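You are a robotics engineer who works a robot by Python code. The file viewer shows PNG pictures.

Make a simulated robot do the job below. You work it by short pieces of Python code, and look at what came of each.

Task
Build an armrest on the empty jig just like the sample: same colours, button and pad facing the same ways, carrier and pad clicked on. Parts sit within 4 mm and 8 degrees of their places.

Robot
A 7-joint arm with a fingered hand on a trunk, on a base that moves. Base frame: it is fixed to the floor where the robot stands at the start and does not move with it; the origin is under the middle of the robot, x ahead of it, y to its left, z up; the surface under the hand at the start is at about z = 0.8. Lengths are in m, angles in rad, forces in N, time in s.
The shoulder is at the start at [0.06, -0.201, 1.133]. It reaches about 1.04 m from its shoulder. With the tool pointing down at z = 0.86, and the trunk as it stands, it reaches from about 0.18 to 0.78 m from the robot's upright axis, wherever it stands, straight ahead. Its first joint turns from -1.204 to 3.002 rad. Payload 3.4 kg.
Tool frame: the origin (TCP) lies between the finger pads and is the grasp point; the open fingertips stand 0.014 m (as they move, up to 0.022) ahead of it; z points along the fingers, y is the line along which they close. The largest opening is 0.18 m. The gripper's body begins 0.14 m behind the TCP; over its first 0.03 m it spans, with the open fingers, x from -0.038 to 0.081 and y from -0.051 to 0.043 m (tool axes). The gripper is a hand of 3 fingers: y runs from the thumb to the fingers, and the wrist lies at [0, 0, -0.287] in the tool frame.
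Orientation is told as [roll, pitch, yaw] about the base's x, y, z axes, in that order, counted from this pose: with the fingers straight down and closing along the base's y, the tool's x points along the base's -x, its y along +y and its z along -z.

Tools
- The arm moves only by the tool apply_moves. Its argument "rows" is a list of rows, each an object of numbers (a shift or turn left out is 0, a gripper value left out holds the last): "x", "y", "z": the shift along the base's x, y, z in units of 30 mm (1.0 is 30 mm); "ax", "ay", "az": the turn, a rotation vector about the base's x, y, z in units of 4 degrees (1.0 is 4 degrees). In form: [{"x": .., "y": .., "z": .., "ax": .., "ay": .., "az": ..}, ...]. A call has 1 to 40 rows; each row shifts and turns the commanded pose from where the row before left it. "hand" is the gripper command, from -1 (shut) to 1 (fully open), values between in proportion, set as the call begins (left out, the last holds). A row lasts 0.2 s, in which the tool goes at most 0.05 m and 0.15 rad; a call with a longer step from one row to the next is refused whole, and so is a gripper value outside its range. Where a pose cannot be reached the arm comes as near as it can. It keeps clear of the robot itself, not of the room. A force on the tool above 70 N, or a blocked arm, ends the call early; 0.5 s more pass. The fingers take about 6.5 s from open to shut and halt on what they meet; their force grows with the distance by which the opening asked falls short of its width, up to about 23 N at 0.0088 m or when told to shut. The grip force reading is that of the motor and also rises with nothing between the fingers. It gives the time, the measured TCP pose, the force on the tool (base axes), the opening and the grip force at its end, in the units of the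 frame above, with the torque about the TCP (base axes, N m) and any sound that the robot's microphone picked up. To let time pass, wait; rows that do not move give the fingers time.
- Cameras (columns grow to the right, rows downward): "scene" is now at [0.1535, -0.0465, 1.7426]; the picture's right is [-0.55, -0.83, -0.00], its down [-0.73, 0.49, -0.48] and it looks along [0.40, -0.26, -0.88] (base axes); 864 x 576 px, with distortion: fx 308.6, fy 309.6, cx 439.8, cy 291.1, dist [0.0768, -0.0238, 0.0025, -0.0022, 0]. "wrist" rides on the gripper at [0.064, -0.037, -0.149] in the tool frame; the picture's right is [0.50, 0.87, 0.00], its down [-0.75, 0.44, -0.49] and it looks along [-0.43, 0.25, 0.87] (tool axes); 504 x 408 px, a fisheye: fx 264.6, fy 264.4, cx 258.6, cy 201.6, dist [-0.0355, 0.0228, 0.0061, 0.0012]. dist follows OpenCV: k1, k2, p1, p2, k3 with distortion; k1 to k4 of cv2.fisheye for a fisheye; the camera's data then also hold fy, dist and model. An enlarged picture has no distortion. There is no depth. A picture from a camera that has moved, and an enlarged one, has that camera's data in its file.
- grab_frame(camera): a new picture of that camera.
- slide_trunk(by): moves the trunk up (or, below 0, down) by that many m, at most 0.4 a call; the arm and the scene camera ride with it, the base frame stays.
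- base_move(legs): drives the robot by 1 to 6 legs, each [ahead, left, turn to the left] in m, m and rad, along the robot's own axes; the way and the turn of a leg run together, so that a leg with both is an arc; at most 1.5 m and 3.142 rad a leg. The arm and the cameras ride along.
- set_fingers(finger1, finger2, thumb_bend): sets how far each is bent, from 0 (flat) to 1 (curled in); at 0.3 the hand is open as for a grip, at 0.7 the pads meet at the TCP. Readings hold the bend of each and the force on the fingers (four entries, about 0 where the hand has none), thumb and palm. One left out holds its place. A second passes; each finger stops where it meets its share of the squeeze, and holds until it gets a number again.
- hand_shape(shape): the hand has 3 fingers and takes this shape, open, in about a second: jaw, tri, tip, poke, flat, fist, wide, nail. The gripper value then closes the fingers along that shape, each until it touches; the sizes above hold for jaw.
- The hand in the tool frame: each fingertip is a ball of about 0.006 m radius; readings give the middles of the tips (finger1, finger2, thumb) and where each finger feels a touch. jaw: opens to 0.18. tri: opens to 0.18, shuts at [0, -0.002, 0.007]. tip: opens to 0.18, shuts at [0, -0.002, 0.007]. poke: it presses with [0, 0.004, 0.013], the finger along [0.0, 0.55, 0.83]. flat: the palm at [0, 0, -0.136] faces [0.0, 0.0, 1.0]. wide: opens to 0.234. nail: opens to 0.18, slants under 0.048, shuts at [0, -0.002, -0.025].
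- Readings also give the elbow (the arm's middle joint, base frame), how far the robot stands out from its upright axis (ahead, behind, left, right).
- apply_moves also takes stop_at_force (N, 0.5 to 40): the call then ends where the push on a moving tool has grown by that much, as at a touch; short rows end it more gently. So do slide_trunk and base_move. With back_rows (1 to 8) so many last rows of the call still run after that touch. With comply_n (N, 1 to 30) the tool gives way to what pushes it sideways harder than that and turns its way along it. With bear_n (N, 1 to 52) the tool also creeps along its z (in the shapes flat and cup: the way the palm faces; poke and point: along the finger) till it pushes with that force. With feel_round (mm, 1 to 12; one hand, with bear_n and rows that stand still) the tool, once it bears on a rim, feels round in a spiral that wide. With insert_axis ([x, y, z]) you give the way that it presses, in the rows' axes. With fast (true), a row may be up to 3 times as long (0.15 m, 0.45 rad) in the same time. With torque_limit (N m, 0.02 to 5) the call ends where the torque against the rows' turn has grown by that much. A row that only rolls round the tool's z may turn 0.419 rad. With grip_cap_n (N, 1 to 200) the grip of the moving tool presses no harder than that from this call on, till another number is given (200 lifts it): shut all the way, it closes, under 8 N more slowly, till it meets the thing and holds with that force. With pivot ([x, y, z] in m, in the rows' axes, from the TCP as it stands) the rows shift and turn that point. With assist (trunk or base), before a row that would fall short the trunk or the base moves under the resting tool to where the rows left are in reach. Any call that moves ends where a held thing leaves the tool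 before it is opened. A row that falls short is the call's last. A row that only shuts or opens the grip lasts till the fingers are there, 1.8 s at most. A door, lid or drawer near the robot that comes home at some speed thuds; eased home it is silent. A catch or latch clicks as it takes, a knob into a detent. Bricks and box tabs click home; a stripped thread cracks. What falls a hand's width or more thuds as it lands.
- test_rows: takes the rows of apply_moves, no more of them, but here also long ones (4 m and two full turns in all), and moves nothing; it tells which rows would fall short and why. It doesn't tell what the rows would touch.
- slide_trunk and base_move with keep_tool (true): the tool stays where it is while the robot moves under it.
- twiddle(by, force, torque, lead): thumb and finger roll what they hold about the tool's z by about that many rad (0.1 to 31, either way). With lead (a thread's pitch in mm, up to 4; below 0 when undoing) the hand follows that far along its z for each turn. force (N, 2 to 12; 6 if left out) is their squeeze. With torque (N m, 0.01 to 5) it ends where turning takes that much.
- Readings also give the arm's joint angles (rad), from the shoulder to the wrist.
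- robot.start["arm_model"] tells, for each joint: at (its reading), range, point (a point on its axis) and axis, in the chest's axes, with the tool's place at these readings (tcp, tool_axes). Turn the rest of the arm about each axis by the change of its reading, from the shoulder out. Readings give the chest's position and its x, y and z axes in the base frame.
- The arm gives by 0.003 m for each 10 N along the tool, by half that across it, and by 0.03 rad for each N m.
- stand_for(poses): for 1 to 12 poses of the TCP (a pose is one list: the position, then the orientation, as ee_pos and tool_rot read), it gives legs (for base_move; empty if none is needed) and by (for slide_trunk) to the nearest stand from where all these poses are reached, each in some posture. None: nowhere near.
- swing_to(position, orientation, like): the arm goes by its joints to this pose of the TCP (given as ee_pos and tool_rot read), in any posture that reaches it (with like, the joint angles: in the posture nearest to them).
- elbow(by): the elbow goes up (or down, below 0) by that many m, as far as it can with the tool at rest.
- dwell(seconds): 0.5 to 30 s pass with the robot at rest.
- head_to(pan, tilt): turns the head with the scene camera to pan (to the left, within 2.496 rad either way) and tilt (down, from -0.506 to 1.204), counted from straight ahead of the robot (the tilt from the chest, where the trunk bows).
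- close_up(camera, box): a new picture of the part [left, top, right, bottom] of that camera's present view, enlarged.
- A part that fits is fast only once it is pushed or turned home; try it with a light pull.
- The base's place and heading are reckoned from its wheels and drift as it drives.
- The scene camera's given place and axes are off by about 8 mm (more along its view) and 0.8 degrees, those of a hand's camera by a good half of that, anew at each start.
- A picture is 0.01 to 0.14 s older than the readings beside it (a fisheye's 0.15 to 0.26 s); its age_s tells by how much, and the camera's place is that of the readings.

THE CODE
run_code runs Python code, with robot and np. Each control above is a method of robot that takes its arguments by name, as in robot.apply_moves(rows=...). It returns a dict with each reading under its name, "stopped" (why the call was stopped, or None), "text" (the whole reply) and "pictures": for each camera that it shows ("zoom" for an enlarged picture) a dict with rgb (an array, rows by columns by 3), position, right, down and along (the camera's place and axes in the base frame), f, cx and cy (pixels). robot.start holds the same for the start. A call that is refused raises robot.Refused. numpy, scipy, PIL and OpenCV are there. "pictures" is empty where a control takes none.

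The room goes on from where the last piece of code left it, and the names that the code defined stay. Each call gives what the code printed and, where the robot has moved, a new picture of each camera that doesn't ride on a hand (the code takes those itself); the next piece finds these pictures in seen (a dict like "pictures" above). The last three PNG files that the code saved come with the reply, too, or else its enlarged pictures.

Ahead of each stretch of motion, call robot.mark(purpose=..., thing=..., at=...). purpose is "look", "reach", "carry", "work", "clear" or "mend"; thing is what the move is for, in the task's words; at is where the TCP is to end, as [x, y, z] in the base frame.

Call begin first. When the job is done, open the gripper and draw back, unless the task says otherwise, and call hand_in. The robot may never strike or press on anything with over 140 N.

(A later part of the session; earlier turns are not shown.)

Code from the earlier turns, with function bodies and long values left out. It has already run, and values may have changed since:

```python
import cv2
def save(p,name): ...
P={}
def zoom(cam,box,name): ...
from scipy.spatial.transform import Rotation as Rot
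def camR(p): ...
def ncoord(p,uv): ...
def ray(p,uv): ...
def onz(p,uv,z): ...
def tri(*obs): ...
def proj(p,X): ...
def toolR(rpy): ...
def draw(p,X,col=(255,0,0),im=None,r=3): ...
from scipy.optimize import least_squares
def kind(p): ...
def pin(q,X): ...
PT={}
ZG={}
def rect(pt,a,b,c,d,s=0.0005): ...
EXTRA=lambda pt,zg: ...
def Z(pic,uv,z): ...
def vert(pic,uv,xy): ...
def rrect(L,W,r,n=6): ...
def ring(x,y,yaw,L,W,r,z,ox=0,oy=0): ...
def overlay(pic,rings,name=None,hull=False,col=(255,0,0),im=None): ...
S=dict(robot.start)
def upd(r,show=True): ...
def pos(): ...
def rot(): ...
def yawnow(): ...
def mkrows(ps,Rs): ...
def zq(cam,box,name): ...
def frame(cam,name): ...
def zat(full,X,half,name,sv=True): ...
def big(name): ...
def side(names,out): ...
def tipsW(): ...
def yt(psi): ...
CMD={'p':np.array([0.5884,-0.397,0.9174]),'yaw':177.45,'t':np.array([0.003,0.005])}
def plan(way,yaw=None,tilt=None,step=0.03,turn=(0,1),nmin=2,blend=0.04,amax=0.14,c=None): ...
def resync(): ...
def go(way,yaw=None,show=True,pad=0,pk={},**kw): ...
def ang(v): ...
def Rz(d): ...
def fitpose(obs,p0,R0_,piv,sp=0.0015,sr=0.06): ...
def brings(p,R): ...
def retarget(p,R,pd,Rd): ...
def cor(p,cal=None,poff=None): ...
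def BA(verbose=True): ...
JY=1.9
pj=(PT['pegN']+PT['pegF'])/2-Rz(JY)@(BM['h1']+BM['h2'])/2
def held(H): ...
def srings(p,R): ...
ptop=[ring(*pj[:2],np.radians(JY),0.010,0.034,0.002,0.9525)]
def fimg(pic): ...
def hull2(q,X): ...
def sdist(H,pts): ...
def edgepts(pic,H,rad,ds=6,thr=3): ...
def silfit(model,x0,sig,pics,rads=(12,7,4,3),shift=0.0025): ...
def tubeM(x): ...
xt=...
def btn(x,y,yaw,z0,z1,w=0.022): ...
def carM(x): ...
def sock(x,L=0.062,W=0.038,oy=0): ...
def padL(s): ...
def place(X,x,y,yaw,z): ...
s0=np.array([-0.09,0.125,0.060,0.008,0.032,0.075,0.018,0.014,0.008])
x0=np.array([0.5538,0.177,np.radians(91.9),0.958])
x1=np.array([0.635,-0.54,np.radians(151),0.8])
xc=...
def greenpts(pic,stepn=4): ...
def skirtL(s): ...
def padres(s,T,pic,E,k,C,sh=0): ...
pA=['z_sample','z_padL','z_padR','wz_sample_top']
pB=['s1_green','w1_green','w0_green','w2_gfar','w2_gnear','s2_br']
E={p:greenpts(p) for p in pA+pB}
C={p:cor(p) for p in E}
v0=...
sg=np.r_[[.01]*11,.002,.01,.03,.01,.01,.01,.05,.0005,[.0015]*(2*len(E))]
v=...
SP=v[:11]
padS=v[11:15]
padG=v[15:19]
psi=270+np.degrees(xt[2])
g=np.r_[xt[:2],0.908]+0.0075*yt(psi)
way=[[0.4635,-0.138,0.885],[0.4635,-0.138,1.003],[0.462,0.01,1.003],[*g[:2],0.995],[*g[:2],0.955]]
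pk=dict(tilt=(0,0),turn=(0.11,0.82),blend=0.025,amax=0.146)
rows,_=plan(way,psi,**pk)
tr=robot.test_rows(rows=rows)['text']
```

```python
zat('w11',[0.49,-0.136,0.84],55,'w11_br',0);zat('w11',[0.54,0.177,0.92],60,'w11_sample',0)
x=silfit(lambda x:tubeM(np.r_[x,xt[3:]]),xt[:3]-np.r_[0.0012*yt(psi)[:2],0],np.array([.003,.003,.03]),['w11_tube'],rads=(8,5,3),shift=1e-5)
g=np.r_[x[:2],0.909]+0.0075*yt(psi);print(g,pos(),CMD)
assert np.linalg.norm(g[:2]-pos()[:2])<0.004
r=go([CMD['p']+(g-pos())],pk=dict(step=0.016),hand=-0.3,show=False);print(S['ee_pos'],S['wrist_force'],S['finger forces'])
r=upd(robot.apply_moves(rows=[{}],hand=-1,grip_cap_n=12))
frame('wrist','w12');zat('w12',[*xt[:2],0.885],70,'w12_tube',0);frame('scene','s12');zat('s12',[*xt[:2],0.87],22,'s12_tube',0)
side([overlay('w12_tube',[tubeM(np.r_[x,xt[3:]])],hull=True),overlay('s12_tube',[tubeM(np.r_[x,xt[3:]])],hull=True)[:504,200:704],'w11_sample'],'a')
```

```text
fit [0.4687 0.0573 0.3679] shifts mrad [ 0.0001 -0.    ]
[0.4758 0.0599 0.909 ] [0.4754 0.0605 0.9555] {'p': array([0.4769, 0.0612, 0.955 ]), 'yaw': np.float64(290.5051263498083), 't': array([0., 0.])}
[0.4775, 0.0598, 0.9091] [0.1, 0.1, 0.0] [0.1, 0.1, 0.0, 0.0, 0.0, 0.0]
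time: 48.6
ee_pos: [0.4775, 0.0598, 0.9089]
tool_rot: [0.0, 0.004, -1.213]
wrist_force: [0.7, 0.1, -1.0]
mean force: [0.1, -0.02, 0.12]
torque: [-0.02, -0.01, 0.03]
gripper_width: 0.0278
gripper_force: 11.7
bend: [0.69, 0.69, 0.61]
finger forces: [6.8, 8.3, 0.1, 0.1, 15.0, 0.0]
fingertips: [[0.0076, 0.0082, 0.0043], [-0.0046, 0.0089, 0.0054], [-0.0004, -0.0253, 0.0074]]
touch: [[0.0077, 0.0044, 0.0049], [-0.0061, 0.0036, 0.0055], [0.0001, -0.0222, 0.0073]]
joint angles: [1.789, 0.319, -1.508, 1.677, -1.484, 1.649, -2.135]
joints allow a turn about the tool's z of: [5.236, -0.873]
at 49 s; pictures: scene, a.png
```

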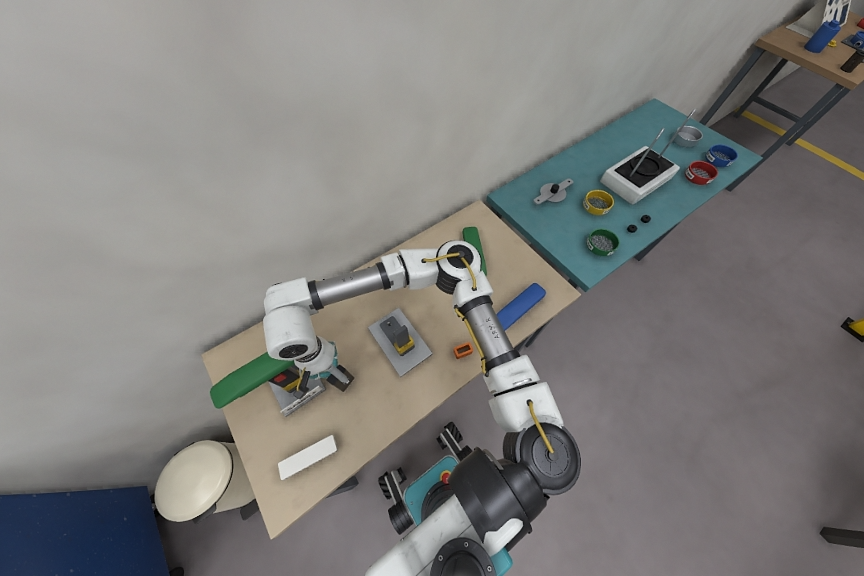

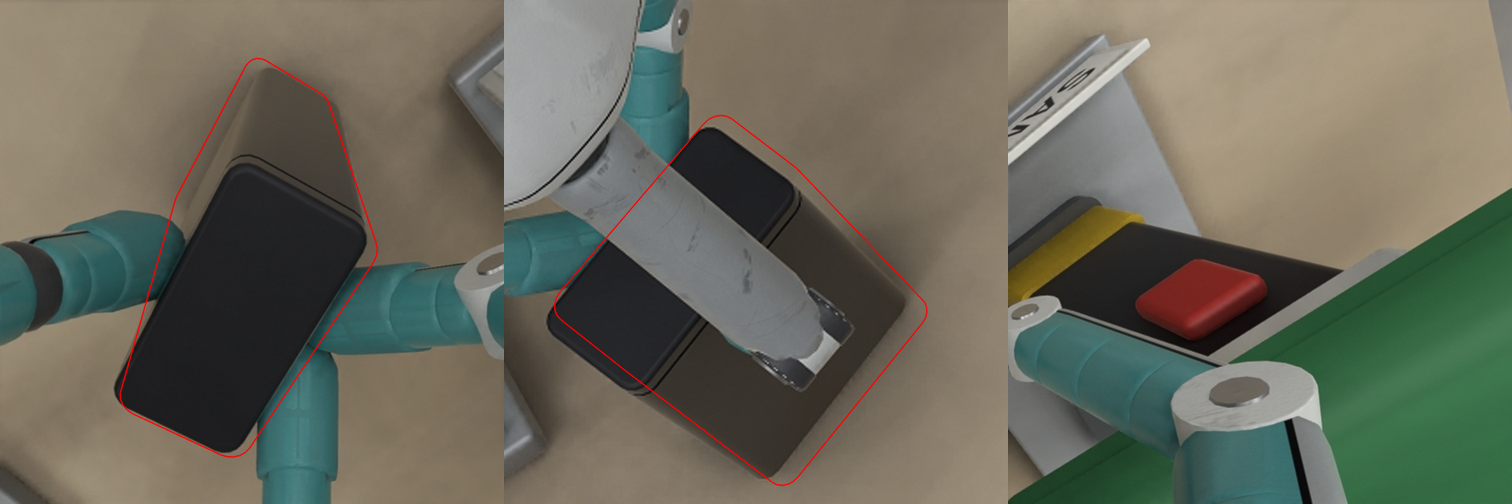

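```python
TL=tubeM([0,0,0,*xt[3:]])-[0,0,0.902]   # origin at grip height on the tube's axis, x toward the button
def pose6(x,R): return x[:3],Rot.from_rotvec(x[3:6]).as_matrix()@R
def fit6(L,p,R,pics,sig=[.003,.003,.001,.05,.05,.05],**kw):
    def m(x): q,Q=pose6(x,R); return q+L@Q.T
    x=silfit(m,np.r_[p,0,0,0],np.array(sig),pics,**kw); q,Q=pose6(x,R); print(q,Rot.from_matrix(Q).as_euler('xyz',degrees=True)); return q,Q
pt0=np.r_[x[:2],0.902]-0.001*yt(psi);Rt0=Rot.from_euler('xyz',[0,-3,21],degrees=True).as_matrix()
pu,Ru=fit6(TL,pt0,Rt0,['w12_tube','s12_tube'],rads=(10,6,4,3),shift=np.array([1e-5,1e-5,.004,.004]))
side([overlay('w12_tube',[pu+TL@Ru.T],hull=True),overlay('s12_tube',[pu+TL@Ru.T],hull=True)[:504,200:704]],'a')
Rt=toolR(S['tool_rot']); HU=(Rt.T@(pu-pos()),Rt.T@Ru)
tp,y,t=retarget(pu,Ru,np.r_[pj[:2],0.9525+0.102+0.010],Rz(JY+180)); y=(y%360); print(tp,y,t)
way=[[*CMD['p'][:2],0.97],[0.466,0.0,1.085],[*tp[:2],1.087],tp];pk=dict(tilt=t,turn=(0.3,0.95),blend=0.04,amax=0.146)
rows,_=plan(way,y,**pk);print(len(rows),max(abs(r['az']) for r in rows)*np.radians(4));print(robot.test_rows(rows=rows)['text'])
```

```text
fit [ 0.467   0.0574  0.9023 -0.0118 -0.0081  0.0216] shifts mrad [ 0.0001 -0.     -2.4842  1.5186]
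[0.467  0.0574 0.9023] [-0.7986 -3.1836 22.2816]
[ 0.4532 -0.1346  1.0701] 90.12610676922145 [-0.056   0.0122]
39 0.14541506072572508
every row is in reach
fingertips at the last pose, as now bent (base frame): [[0.445, -0.142, 1.064], [0.445, -0.13, 1.064], [0.478, -0.135, 1.064]]
at 49 s; pictures: scene, a.png
```

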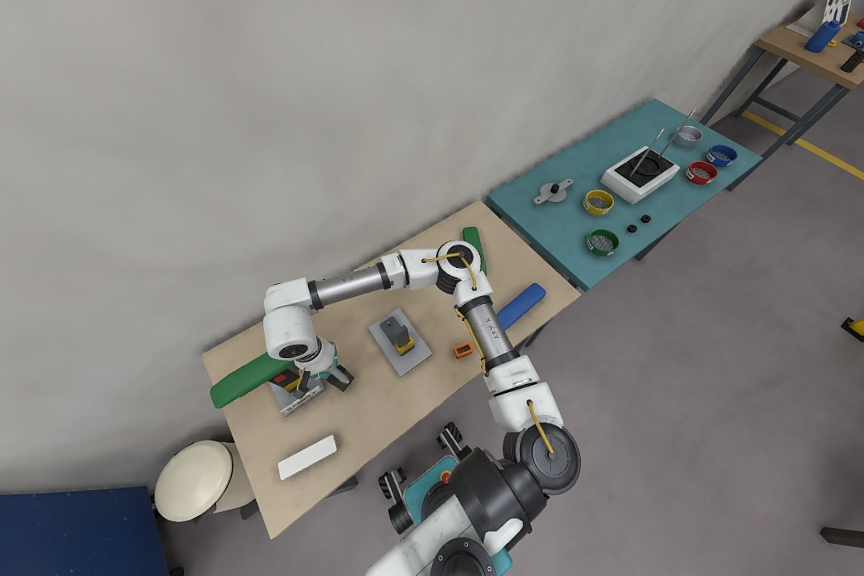

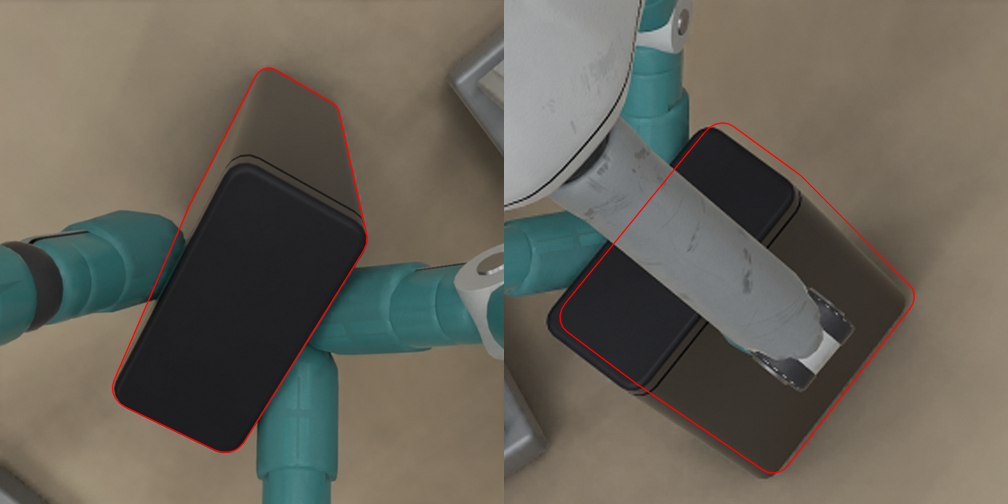

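```python
robot.mark(purpose='carry',thing='black tube over the post, button toward the robot',at=[float(tp[0]),float(tp[1]),0.958])
r=go(way,y,pk=pk,pad=1)
pu,Ru=held(HU);frame('wrist','w13');big('w13');zat('w13',pu-[0,0,.03],72,'w13_tube',0);zat('w13',[0.50,-0.136,0.85],52,'w13_foot',0)
frame('scene','s13');zat('s13',[*pj[:2],0.97],30,'s13_tube',0)
def postL(p): return np.vstack([ring(*p[:2],np.radians(JY),0.014,0.038,0.002,z) for z in (0.85,0.946)]+[ring(*p[:2],np.radians(JY),0.0105,0.0345,0.002,0.9525)])
def ov(pic): return overlay(pic,[postL(pj)],hull=True,col=(0,255,0),im=overlay(pic,[pu+TL@Ru.T],hull=True))
side([ov('w13_tube'),draw(cor('w13_foot'),[PT['pegN'],PT['pegF']],im=ov('w13_foot')),'w13_foot'],'a');side([ov('s13_tube')],'b')
```

```text
time: 56.8
ee_pos: [0.4547, -0.1362, 1.0705]
tool_rot: [-0.058, 0.015, 1.574]
wrist_force: [0.7, -0.7, -1.1]
torque: [0.0, 0.03, -0.03]
gripper_width: 0.0289
gripper_force: 12.1
bend: [0.69, 0.7, 0.61]
finger forces: [7.4, 9.4, 0.1, 0.1, 16.7, 0.1]
fingertips: [[0.0082, 0.0064, 0.0052], [-0.0069, 0.0058, 0.0051], [-0.0003, -0.0269, 0.0056]]
touch: [[0.0076, 0.0014, 0.0048], [-0.0064, 0.0031, 0.007], [0.0, -0.0238, 0.0069]]
joint angles: [2.328, 0.791, -1.742, 1.874, -1.136, 1.695, 1.066]
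joints allow a turn about the tool's z of: [2.269, -4.189]
at 57 s; pictures: scene, w13.png, a.png, b.png
```

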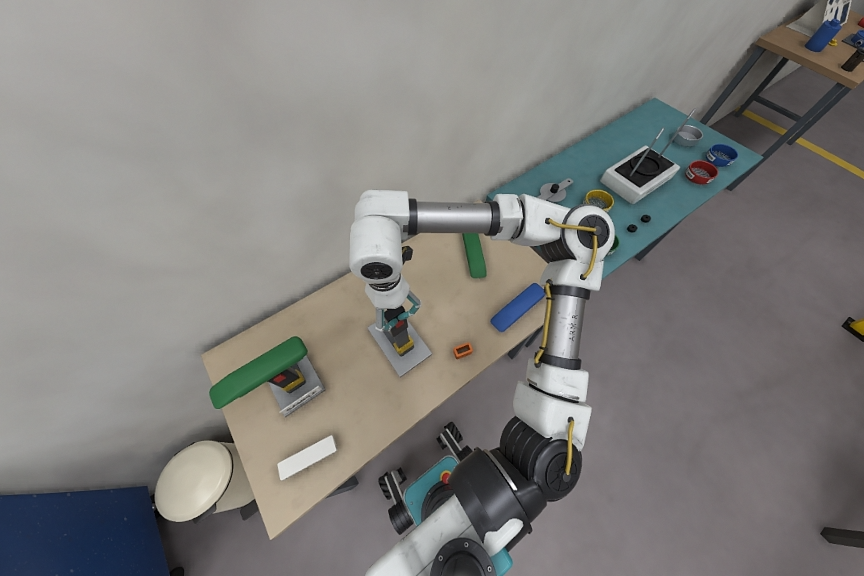

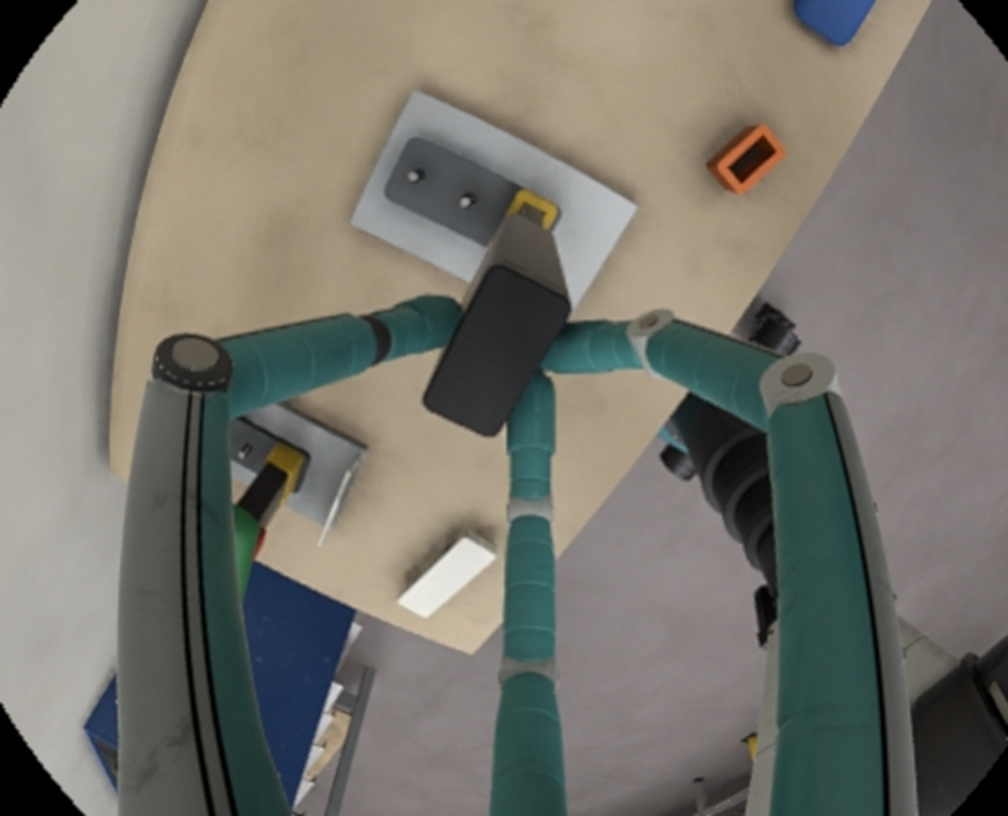

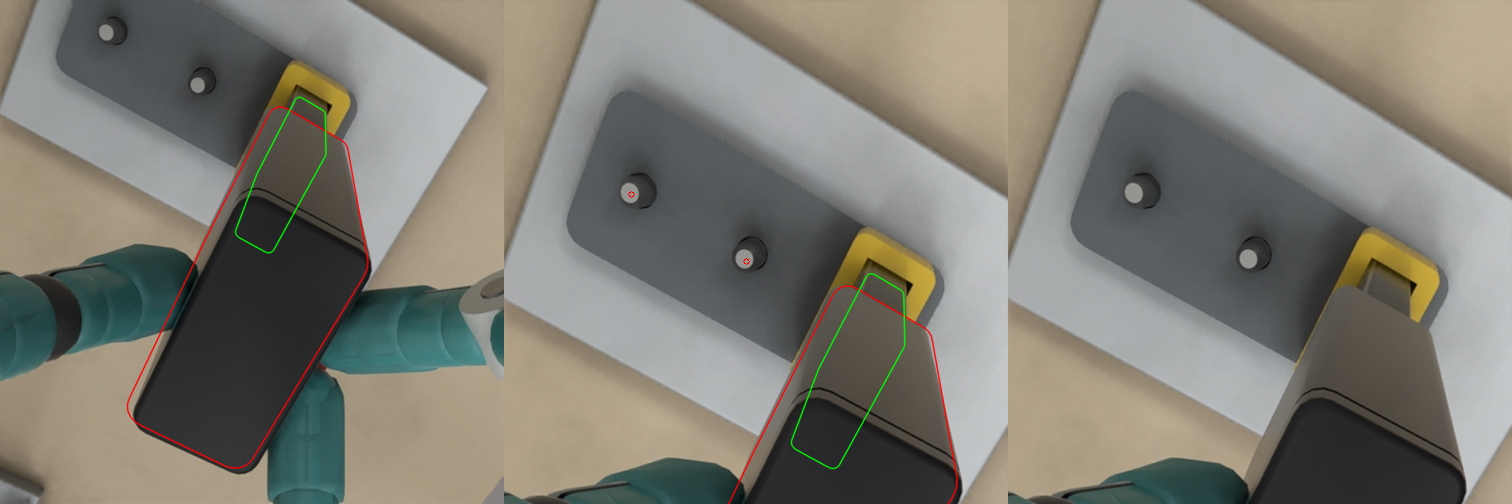

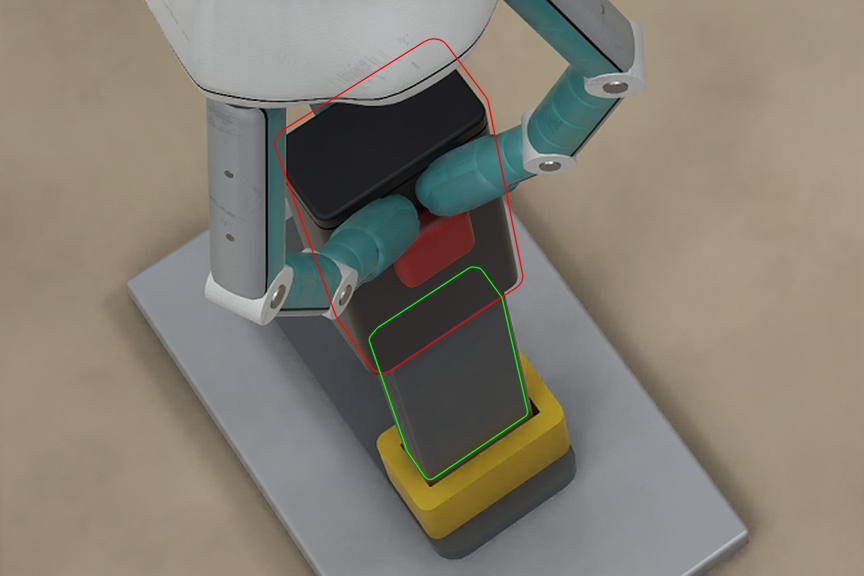

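```python
pu1,Ru1=fit6(TL,pu,Ru,['w13_tube','w13_foot','s13_tube'],rads=(10,6,4,3),shift=np.array([1e-5,1e-5,1e-5,1e-5,.003,.003]))
print('bottom',pu1+Ru1@[0,0,-.102])
pu2,Ru2=fit6(TL,pu1,Ru1,['s13_tube'],rads=(8,6,4,3),shift=1e-5,sig=[.003,.003,.0003,.01,.01,.01]);print('bottom (scene)',pu2+Ru2@[0,0,-.102])
off=(Z('w13_foot',(240,258.5),ZG['peg'])+Z('w13_foot',(125.5,192.5),ZG['peg'])-PT['pegN']-PT['pegF'])/2;print(off,pj+off)
side([overlay('w13_tube',[pu1+TL@Ru1.T],hull=True),overlay('s13_tube',[pu2+TL@Ru2.T],hull=True)[:504,200:704]],'a')
```

```text
fit [ 0.4648 -0.1373  1.0654 -0.0025 -0.0188  0.0158] shifts mrad [-0.0002 -0.      0.0001  0.     -1.2318  1.7373]
[ 0.4648 -0.1373  1.0654] [   0.1251    1.1896 -177.1142]
bottom [ 0.4669 -0.1374  0.9634]
fit [ 0.4641 -0.1357  1.0654 -0.0004  0.001  -0.0016] shifts mrad [-0. -0.]
[ 0.4641 -0.1357  1.0654] [   0.1466    1.1334 -177.2033]
bottom (scene) [ 0.4661 -0.1359  0.9635]
[ 0.0007 -0.0003  0.    ] [ 0.4652 -0.1372  0.82  ]
at 57 s; pictures: a.png
```

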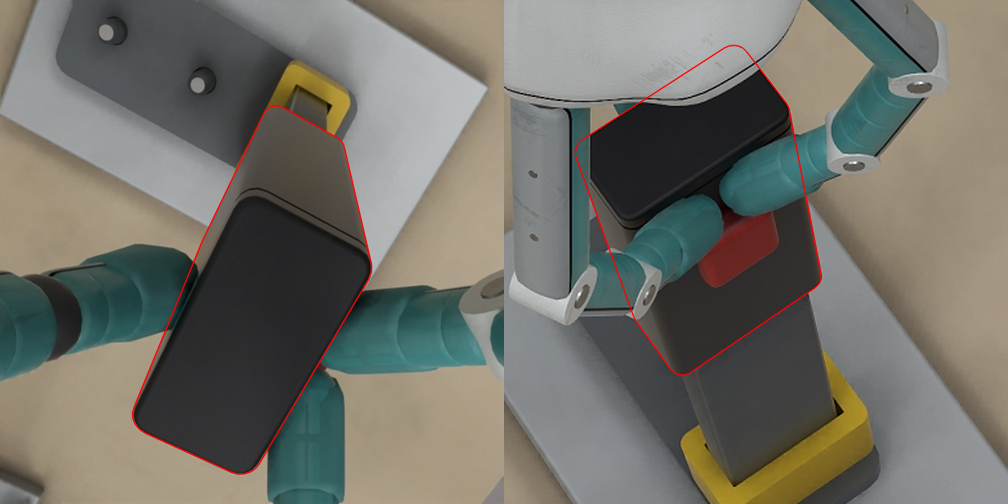

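```python
tp,y,t=retarget(pu1,Ru1,np.array([0.4652,-0.1376,0.9525+0.102+0.005]),Rz(JY+180)); print(tp,y,t)
Rt=toolR(S['tool_rot']); HU=(Rt.T@(pu1-pos()),Rt.T@Ru1)
r=go([tp,tp-[0,0,0.022]],y,pk=dict(tilt=t,turn=(0,0.22),step=0.005,blend=0.002),stop_at_force=4,show=False);print(S['ee_pos'],S['wrist_force'],S['stopped'])
assert not S['stopped']
r=go([tp-[0,0,0.097]],pk=dict(step=0.013),show=False);print(S['ee_pos'],S['wrist_force'],S['stopped'])
assert abs(S['wrist_force'][2])<4
r=go([tp-[0,0,0.112]],pk=dict(step=0.004),stop_at_force=4,pad=1)
pu,Ru=held(HU);print(pu)
frame('wrist','w14');big('w14');frame('scene','s14');zat('s14',[*pj[:2],0.89],24,'s14_tube')
```

```text
[ 0.4537 -0.1348  1.0644] 89.15545409786125 [-0.0351  0.011 ]
[0.4533, -0.135, 1.0434] [0.2, -0.1, -1.4] None
[0.4539, -0.1355, 0.9674] [0.0, -0.4, -1.1] None
time: 62.7
ee_pos: [0.4538, -0.1367, 0.9583]
tool_rot: [-0.039, 0.012, 1.561]
wrist_force: [1.7, -0.7, 1.5]
torque: [-0.02, -0.03, 0.02]
gripper_width: 0.0297
gripper_force: 12.0
bend: [0.69, 0.7, 0.6]
finger forces: [7.2, 9.0, 0.0, 0.0, 17.4, 0.0]
fingertips: [[0.0089, 0.005, 0.0049], [-0.0069, 0.0058, 0.0051], [-0.0003, -0.0269, 0.0056]]
touch: [[0.0084, 0.0007, 0.0053], [-0.0062, 0.0024, 0.0059], [0.0004, -0.0242, 0.007]]
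joint angles: [2.175, 0.826, -1.827, 1.998, -1.292, 1.529, 1.138]
joints allow a turn about the tool's z of: [1.92, -4.189]
stopped in row 6: the force on the tool changed by as much as was asked; the commanded pose now lies on the row's line, as far along as the tool got
STOPPED stopped in row 6: the force on the tool changed by as much as was asked; the commanded pose now lies on the row's line, as far along as the tool got
[ 0.4638 -0.1379  0.953 ]
at 63 s; pictures: scene, w14.png, s14_tube.png
```

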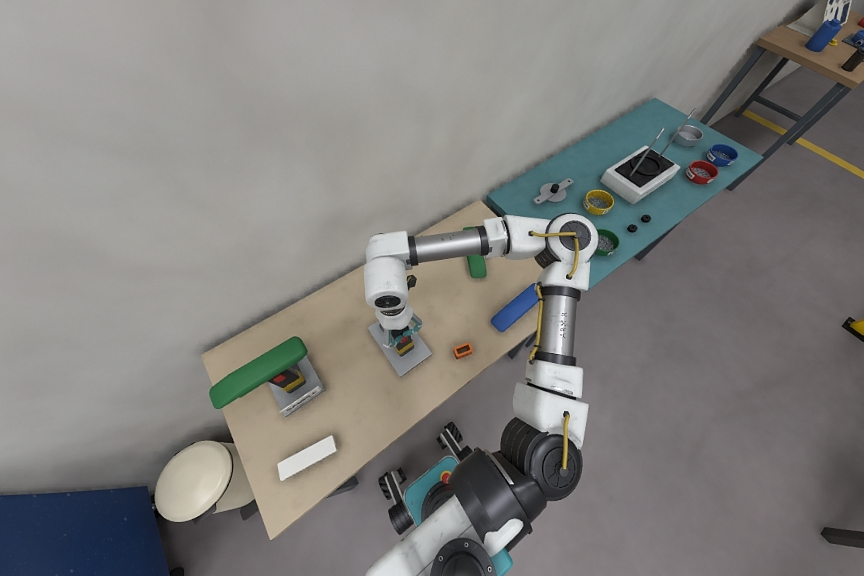

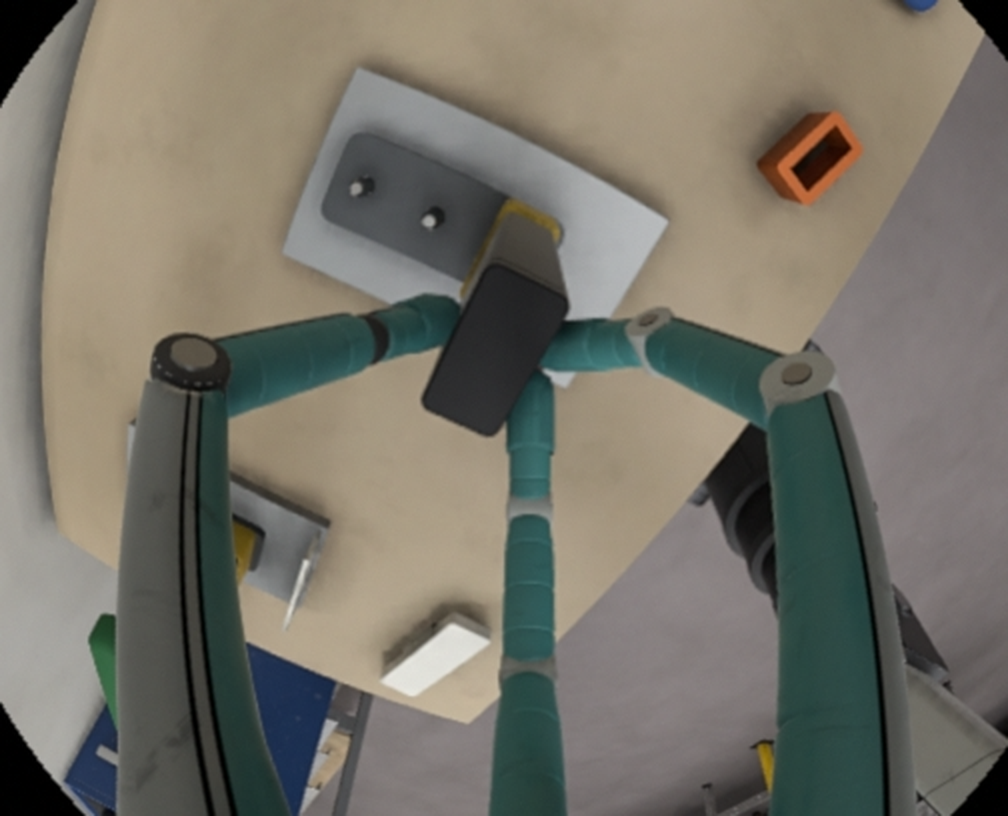

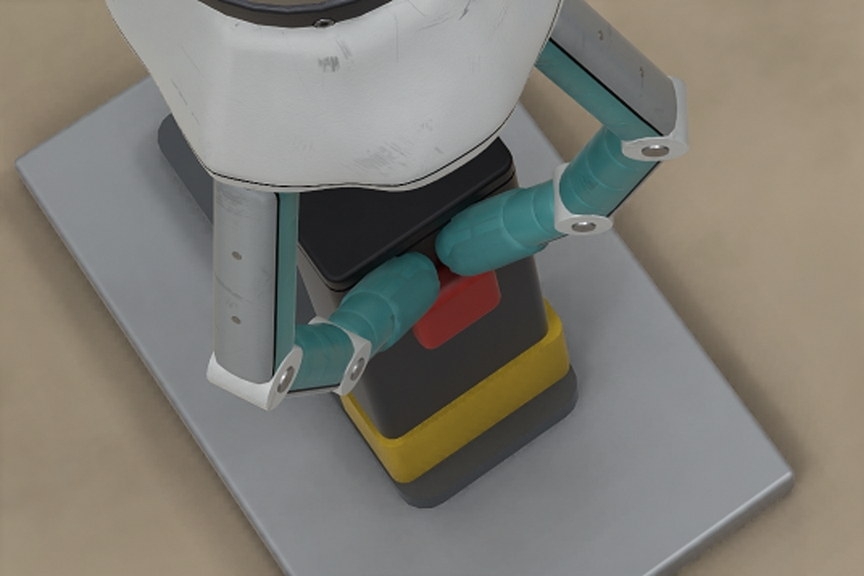

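```python
zat('w14',[0.49,-0.136,0.90],80,'w14_tube',0)
psi=90+np.degrees(xc[2]); g=np.r_[xc[:2],0.825]+0.0105*yt(psi)
way=[[0.458,-0.137,1.008],[0.425,-0.04,1.008],[*g[:2],0.93],[*g[:2],0.865]];pk=dict(tilt=(0,0),turn=(0.15,0.8),blend=0.04,step=0.036)
rows,_=plan(way+[g],psi,**pk);tr=robot.test_rows(rows=rows)['text'];print(len(rows),tr,g,S['elbow'])
assert tr.startswith('every row')
robot.mark(purpose='clear',thing='black tube',at=[0.458,-0.137,1.005])
upd(robot.apply_moves(rows=[{}],hand=-0.3),False);print(S['gripper_width'],S['wrist_force'])
assert S['gripper_width']>0.055
robot.mark(purpose='reach',thing='white carrier',at=list(map(float,g)))
r=go(way,psi,pk=pk,pad=1,hand=-0.07);print(S['elbow'])
frame('wrist','w15');big('w15');zat('w15',[*xc[:2],0.82],95,'w15_c',0)
frame('scene','s15');zat('s15',[*pj[:2],0.90],26,'s15_tube',0)
side([overlay('w15_c',[carM(xc)],hull=True),overlay('s15_tube',[np.r_[pj[:2],0.952]+TL@Rz(JY).T],hull=True)[:504]],'a')
```

```text
17 every row is in reach
fingertips at the last pose, as now bent (base frame): [[0.335, 0.211, 0.818], [0.336, 0.226, 0.818], [0.368, 0.215, 0.816]] [0.3423 0.2173 0.825 ] [0.3157, -0.4617, 1.2541]
0.0621 [0.5, 1.0, 0.2]
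time: 68.2
ee_pos: [0.3412, 0.2219, 0.8618]
tool_rot: [0.001, 0.0, 1.426]
wrist_force: [0.6, 0.9, 0.1]
torque: [-0.01, 0.0, -0.01]
gripper_width: 0.0831
gripper_force: 0.0
bend: [0.51, 0.52, 0.51]
finger forces: [0.0, 0.0, 0.0, 0.1, 0.0, 0.1]
fingertips: [[0.0417, 0.024, 0.0073], [-0.0407, 0.0242, 0.0078], [0.0001, -0.0478, 0.0068]]
joint angles: [2.066, -0.157, -1.848, 1.646, -1.22, 1.229, 1.836]
joints allow a turn about the tool's z of: [1.745, -4.887]
[0.4166, -0.1105, 1.2589]
at 68 s; pictures: scene, w15.png, a.png
```

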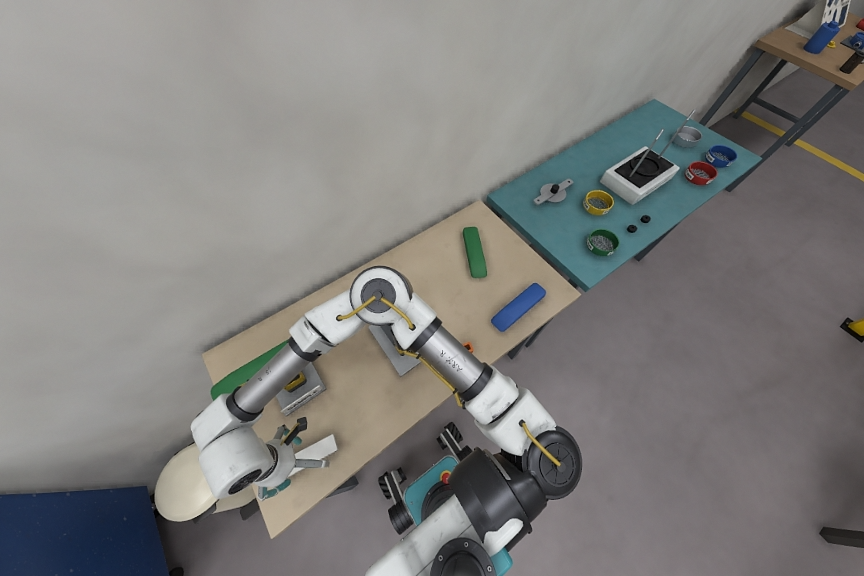

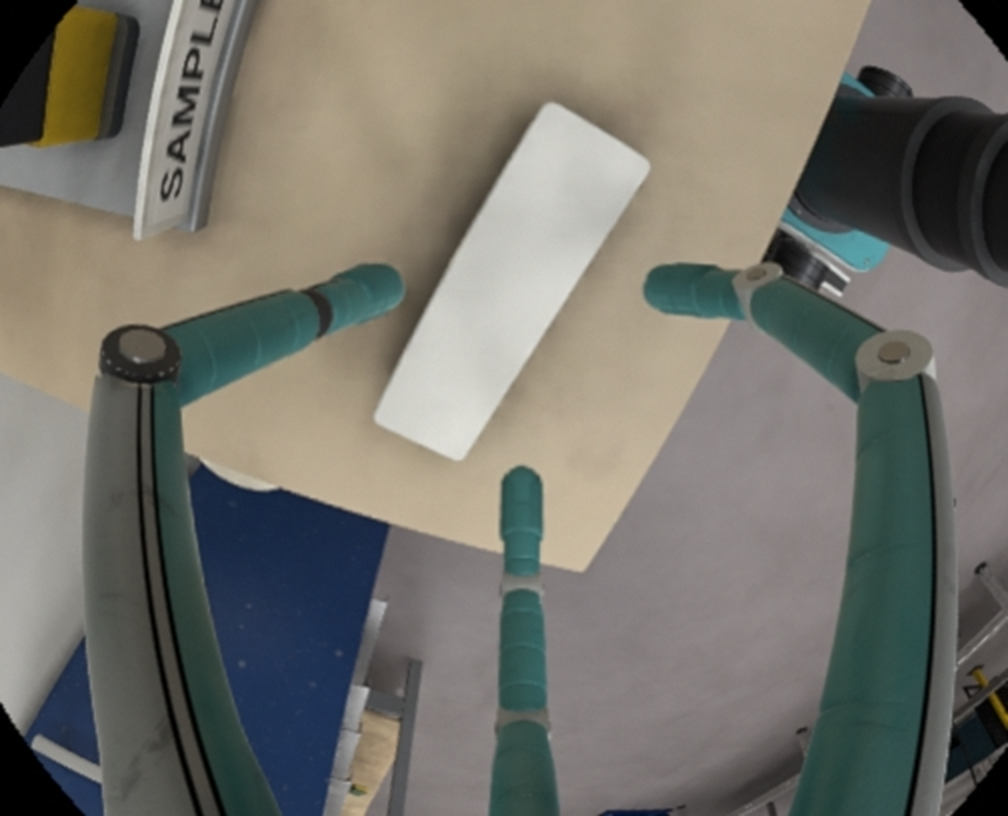

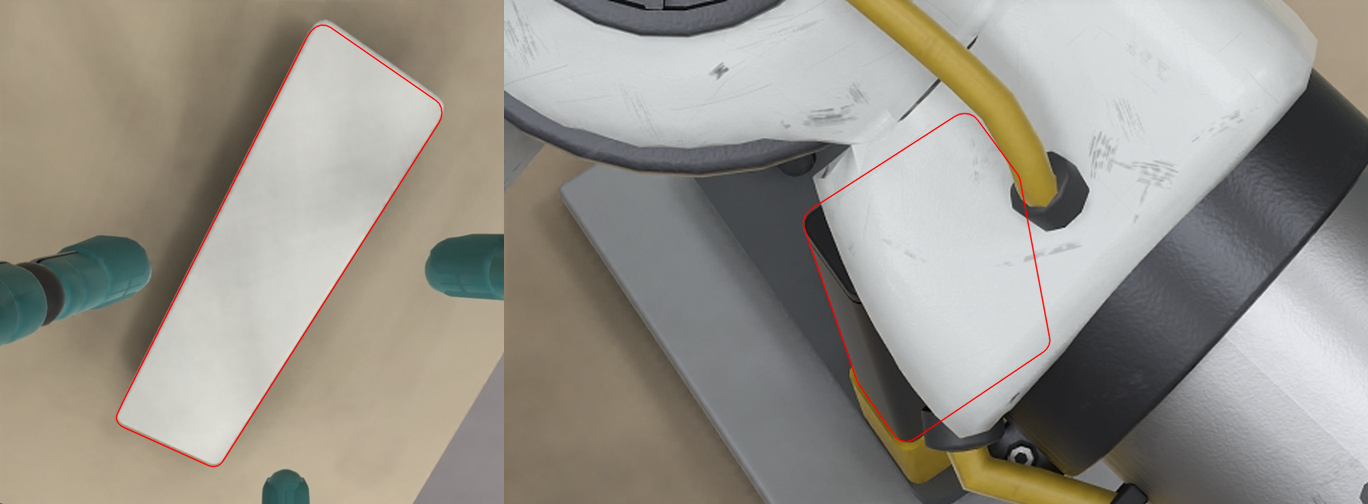

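```python
zat('w15',[*xc[:2],0.82],100,'w15_c2',0)
x=silfit(carM,xc,np.array([.003,.003,.03,.0003,.0005,.001,.001]),['w15_c2'],rads=(8,5,3,2),shift=1e-5)
psi=90+np.degrees(x[2]); g=np.r_[x[:2],0.8255]+0.0105*yt(psi);print(g,psi,pos(),yawnow())
assert np.linalg.norm(g[:2]-pos()[:2])<0.008
r=go([CMD['p']+(g-pos())],CMD['yaw']+psi-yawnow(),pk=dict(step=0.014),hand=-0.12,show=False);print(S['ee_pos'],S['wrist_force'],S['finger forces'])
r=upd(robot.apply_moves(rows=[{}],hand=-1,grip_cap_n=16))
CL=carM([0,0,0,0.042,0.140,0.812,0.825])-[0,0,0.8185]  # origin in the middle of the plate
frame('wrist','w16');zat('w16',[*xc[:2],0.82],120,'w16_c',0);frame('scene','s16');zat('s16',[*xc[:2],0.82],30,'s16_c',0)
pc,Rc=fit6(CL,np.r_[x[:2],0.8185],Rz(psi-90),['w16_c'],rads=(10,6,4,2),shift=1e-5,sig=[.003,.003,.002,.05,.05,.05])
side([overlay('w16_c',[pc+CL@Rc.T],hull=True),overlay('s16_c',[pc+CL@Rc.T],hull=True)[:504]],'a')
```

```text
fit [ 0.3528  0.2148 -0.1384  0.0417  0.1398  0.8117  0.8243] shifts mrad [ 0. -0.]
[0.3424 0.2162 0.8255] 82.06863413680826 [0.3412 0.2219 0.8618] 81.70378158565539
[0.3417, 0.213, 0.8275] [0.5, 1.3, -0.4] [0.0, 0.0, 0.0, 0.1, 0.0, 0.0]
time: 72.4
ee_pos: [0.3416, 0.213, 0.8273]
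tool_rot: [0.004, -0.003, 1.434]
wrist_force: [0.7, 1.0, 0.2]
mean force: [0.19, 0.04, 0.09]
torque: [0.03, -0.01, 0.03]
gripper_width: 0.0469
gripper_force: 16.0
bend: [0.67, 0.66, 0.56]
finger forces: [11.2, 10.5, 0.0, 0.0, 21.6, 0.0]
fingertips: [[0.0112, 0.0115, 0.0045], [-0.0118, 0.012, 0.0037], [-0.0003, -0.0358, 0.007]]
touch: [[0.0111, 0.0091, 0.0048], [-0.0115, 0.0086, 0.0048], [-0.0005, -0.0333, 0.0074]]
joint angles: [2.021, -0.157, -1.899, 1.665, -1.271, 1.18, 1.845]
joints allow a turn about the tool's z of: [1.571, -4.887]
fit [ 0.3534  0.2151  0.8188  0.0155  0.0192 -0.0089] shifts mrad [-0.  0.]
[0.3534 0.2151 0.8188] [ 0.7248  1.2144 -8.4327]
at 72 s; pictures: scene, a.png
```

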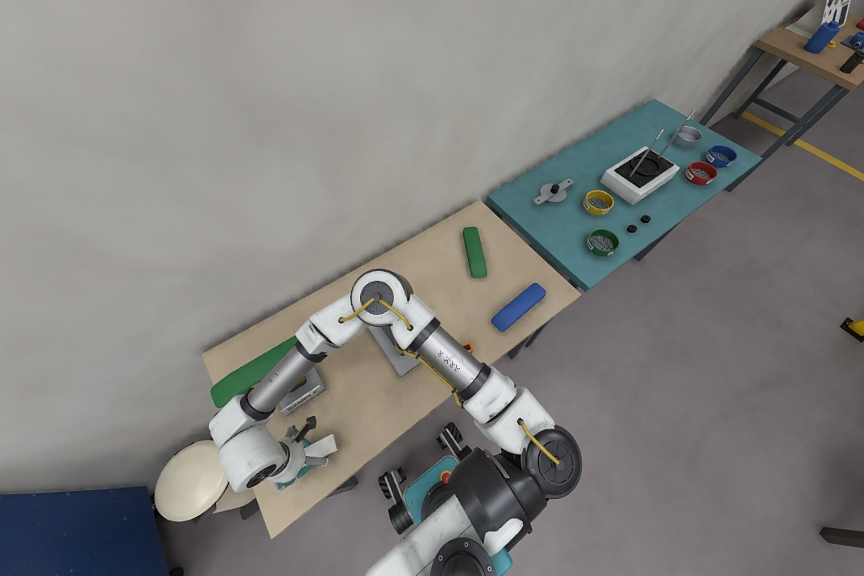

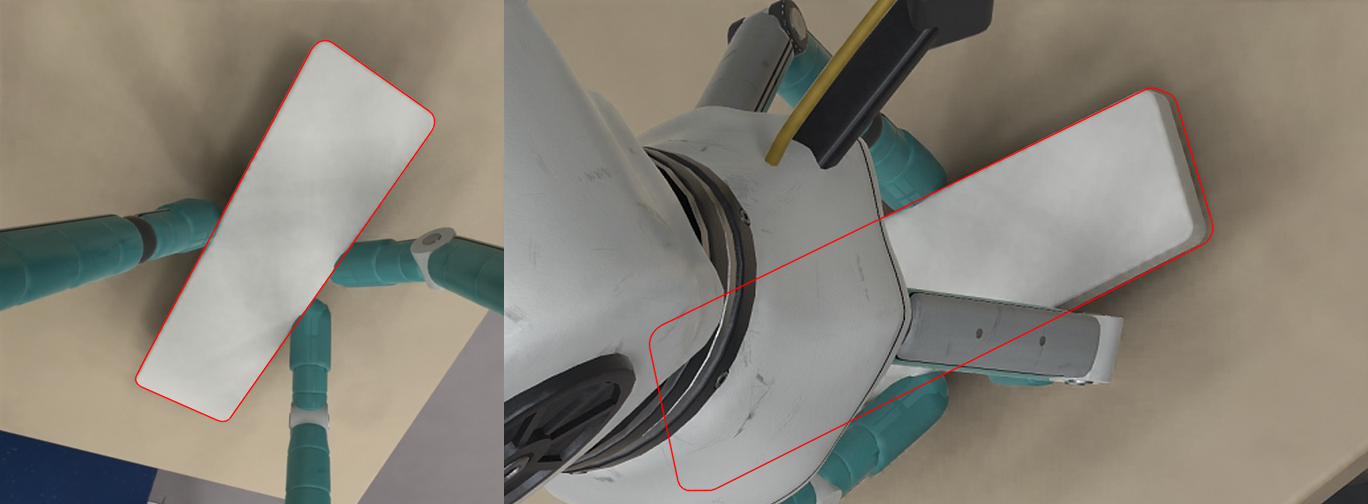

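```python
Rt=toolR(S['tool_rot']); HC=(Rt.T@(pc-pos()),Rt.T@Rc)
tp,y,t=retarget(pc,Rc,np.r_[pj[:2],0.965+0.0185+0.008],Rz(JY)); print(tp,y,t)
way=[[*CMD['p'][:2],0.90],[0.405,0.02,1.02],[*tp[:2],1.022],tp];pk=dict(tilt=t,turn=(0.15,0.85),blend=0.04,step=0.03)
robot.mark(purpose='carry',thing='white carrier onto the tube',at=[float(tp[0]),float(tp[1]),0.98])
r=go(way,y,pk=pk,pad=3)
pc,Rc=held(HC);frame('wrist','w17');big('w17');zat('w17',pc,120,'w17_c',0);zat('w17',[0.50,-0.136,0.85],60,'w17_foot',0)
frame('scene','s17');zat('s17',[*pj[:2],0.95],30,'s17_c',0)
pc1,Rc1=fit6(CL,pc,Rc,['w17_c'],rads=(10,6,4,2),shift=1e-5,sig=[.003,.003,.002,.05,.05,.05])
TUBE=np.r_[pj[:2],0.952]+TL@Rz(JY).T
def ov(pic): return overlay(pic,[TUBE],hull=True,col=(0,255,0),im=overlay(pic,[pc1+CL@Rc1.T],hull=True))
side([ov('w17_c'),draw(cor('w17_foot'),[PT['pegN'],PT['pegF']],im=ov('w17_foot'))],'a');side([ov('s17_c')],'b')
```

```text
[ 0.455  -0.1423  1.0012] 92.76478336987715 [-0.021  0.013]
time: 77.1
ee_pos: [0.4523, -0.1392, 0.9978]
tool_rot: [-0.018, 0.011, 1.611]
wrist_force: [0.3, -0.8, -0.5]
mean force: [-0.04, 0.02, -0.79]
torque: [-0.02, 0.01, 0.04]
gripper_width: 0.0466
gripper_force: 15.9
bend: [0.67, 0.67, 0.56]
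finger forces: [11.0, 9.8, 0.0, 0.0, 20.9, 0.1]
fingertips: [[0.0098, 0.0112, 0.0045], [-0.0109, 0.0116, 0.0042], [0.0001, -0.0377, 0.0066]]
touch: [[0.0091, 0.0089, 0.0047], [-0.0105, 0.0079, 0.0055], [0.0001, -0.0332, 0.0073]]
joint angles: [2.211, 0.829, -1.778, 1.948, -1.222, 1.609, 1.049]
joints allow a turn about the tool's z of: [2.269, -4.014]
fit [ 0.4634 -0.1356  0.99   -0.0003  0.0038  0.0025] shifts mrad [-0.  0.]
[ 0.4634 -0.1356  0.99  ] [-0.0721  0.1639  1.8475]
at 77 s; pictures: scene, w17.png, a.png, b.png
```

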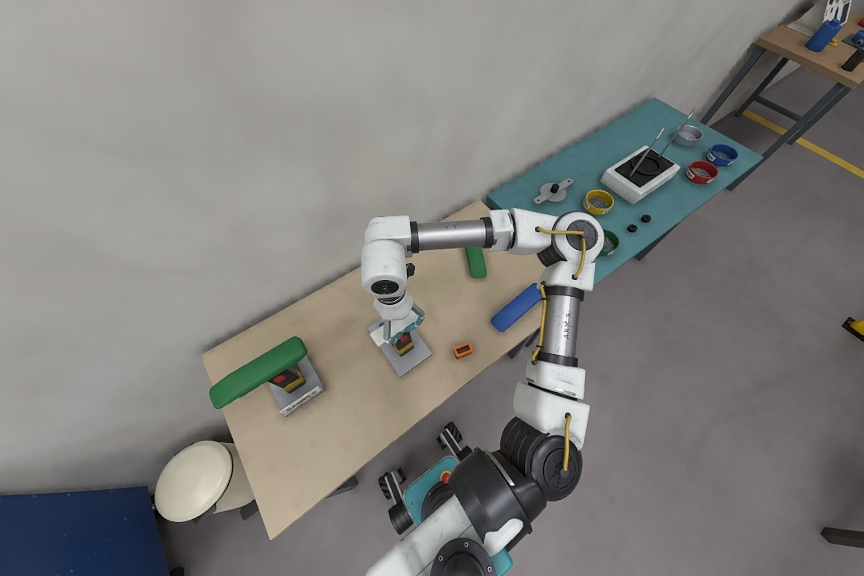

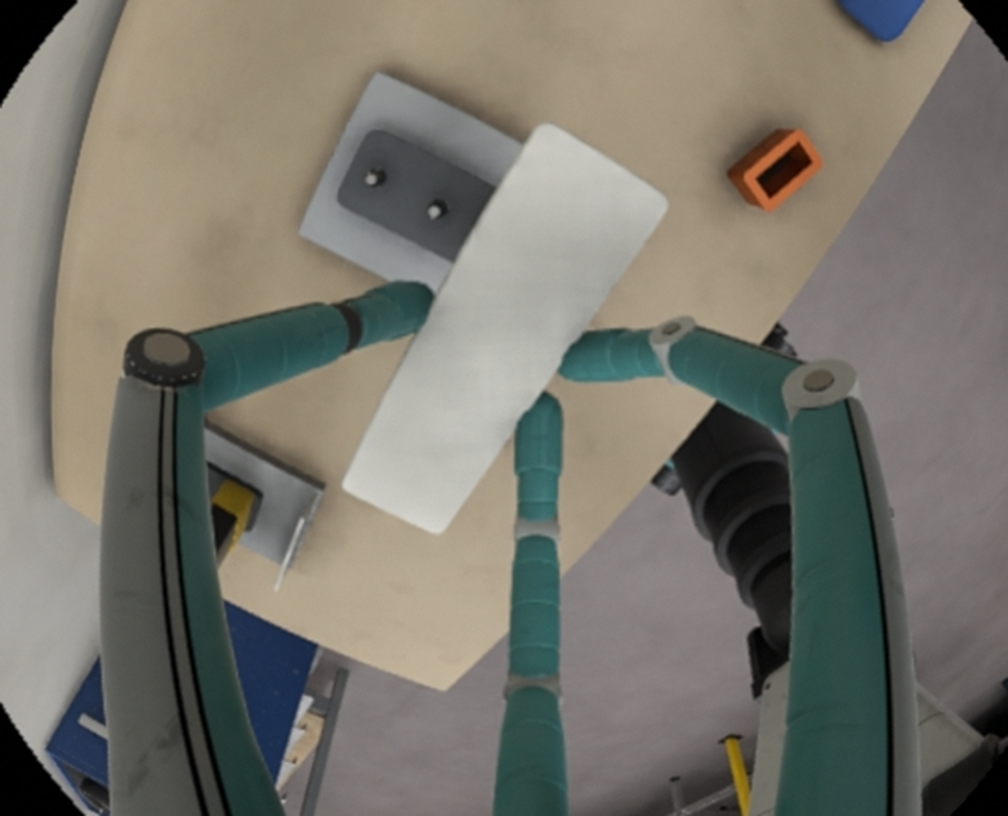

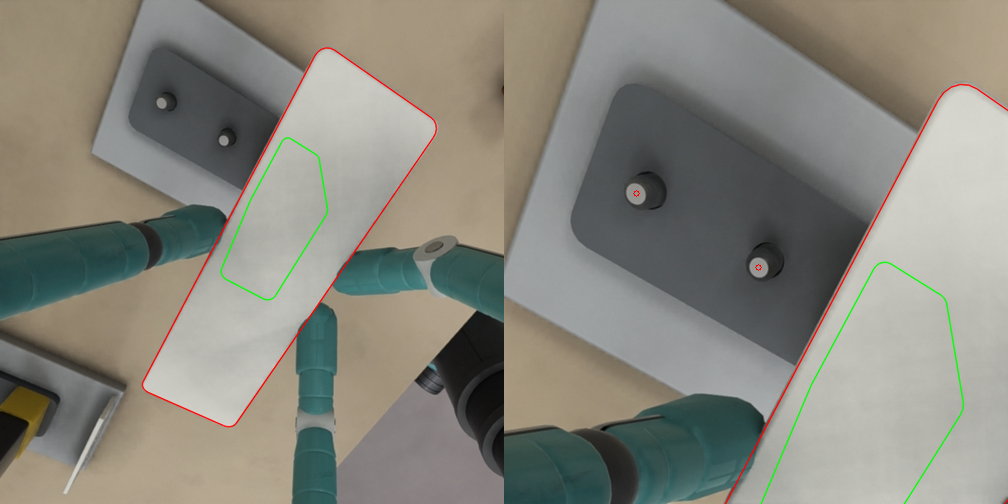

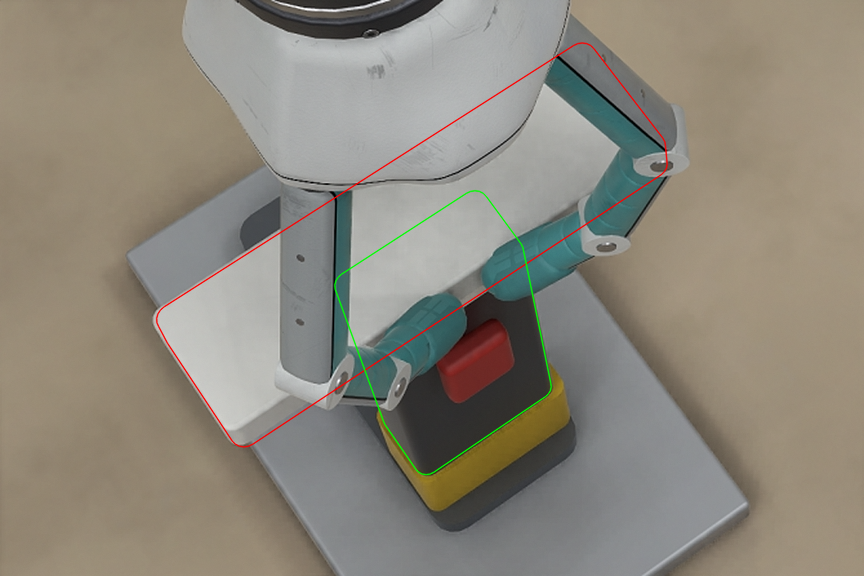

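```python
a,A=fit6(TL,np.r_[pj[:2],0.952],Rz(JY),['w14_tube'],rads=(8,5,3,2),shift=1e-5,sig=[.002,.002,.001,.02,.02,.03])
a,A=fit6(TL,np.r_[pj[:2],0.952],Rz(JY),['s17_c','s15_tube'],rads=(5,3,2),shift=.0003,sig=[.002,.002,.0003,.02,.02,.03])
a,A=fit6(CL,pc1,Rc1,['s17_c'],rads=(6,4,2),shift=1e-5,sig=[.002,.002,.0003,.005,.005,.02]);print(pj)
```

```text
fit [ 0.4643 -0.1377  0.9516 -0.0022 -0.0027  0.015 ] shifts mrad [ 0. -0.]
[ 0.4643 -0.1377  0.9516] [-0.1344 -0.1489  2.7612]
fit [ 0.464  -0.1367  0.952  -0.0041  0.0003  0.0054] shifts mrad [ 0.0153 -0.0069 -0.0117  0.0137]
[ 0.464  -0.1367  0.952 ] [-0.2328  0.0249  2.2099]
fit [ 0.4639 -0.135   0.99    0.0002  0.0002 -0.0065] shifts mrad [-0. -0.]
[ 0.4639 -0.135   0.99  ] [-0.061   0.1736  1.474 ]
[ 0.4645 -0.1369  0.82  ]
at 77 s; pictures: none, as the robot has not moved
```

```python
Rt=toolR(S['tool_rot']); HC=(Rt.T@(pc1-pos()),Rt.T@Rc1)
c=CMD['p']+[0.0005,-0.0018,-0.002]
r=go([c,c-[0,0,0.020]],CMD['yaw']+0.4,pk=dict(step=0.004,blend=0.002,turn=(0,0.15)),stop_at_force=5)
pc,Rc=held(HC);print(pc)
```

```text
time: 79.1
ee_pos: [0.4536, -0.1429, 0.9838]
tool_rot: [-0.018, 0.009, 1.621]
wrist_force: [-0.1, -0.6, -1.9]
torque: [0.0, -0.04, -0.01]
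gripper_width: 0.0459
gripper_force: 16.1
bend: [0.67, 0.67, 0.57]
finger forces: [8.4, 8.6, 0.0, 0.0, 17.4, 0.0]
fingertips: [[0.0085, 0.0127, 0.0044], [-0.0104, 0.0128, 0.0041], [-0.0002, -0.0364, 0.0076]]
touch: [[0.0093, 0.0092, 0.0037], [-0.0096, 0.0091, 0.0042], [-0.0004, -0.0334, 0.007]]
joint angles: [2.187, 0.84, -1.784, 1.958, -1.244, 1.595, 1.038]
joints allow a turn about the tool's z of: [2.269, -4.014]
stopped in row 7: the force on the tool changed by as much as was asked; the commanded pose now lies on the row's line, as far along as the tool got
STOPPED stopped in row 7: the force on the tool changed by as much as was asked; the commanded pose now lies on the row's line, as far along as the tool got
[ 0.4647 -0.1392  0.976 ]
at 79 s; pictures: scene
```

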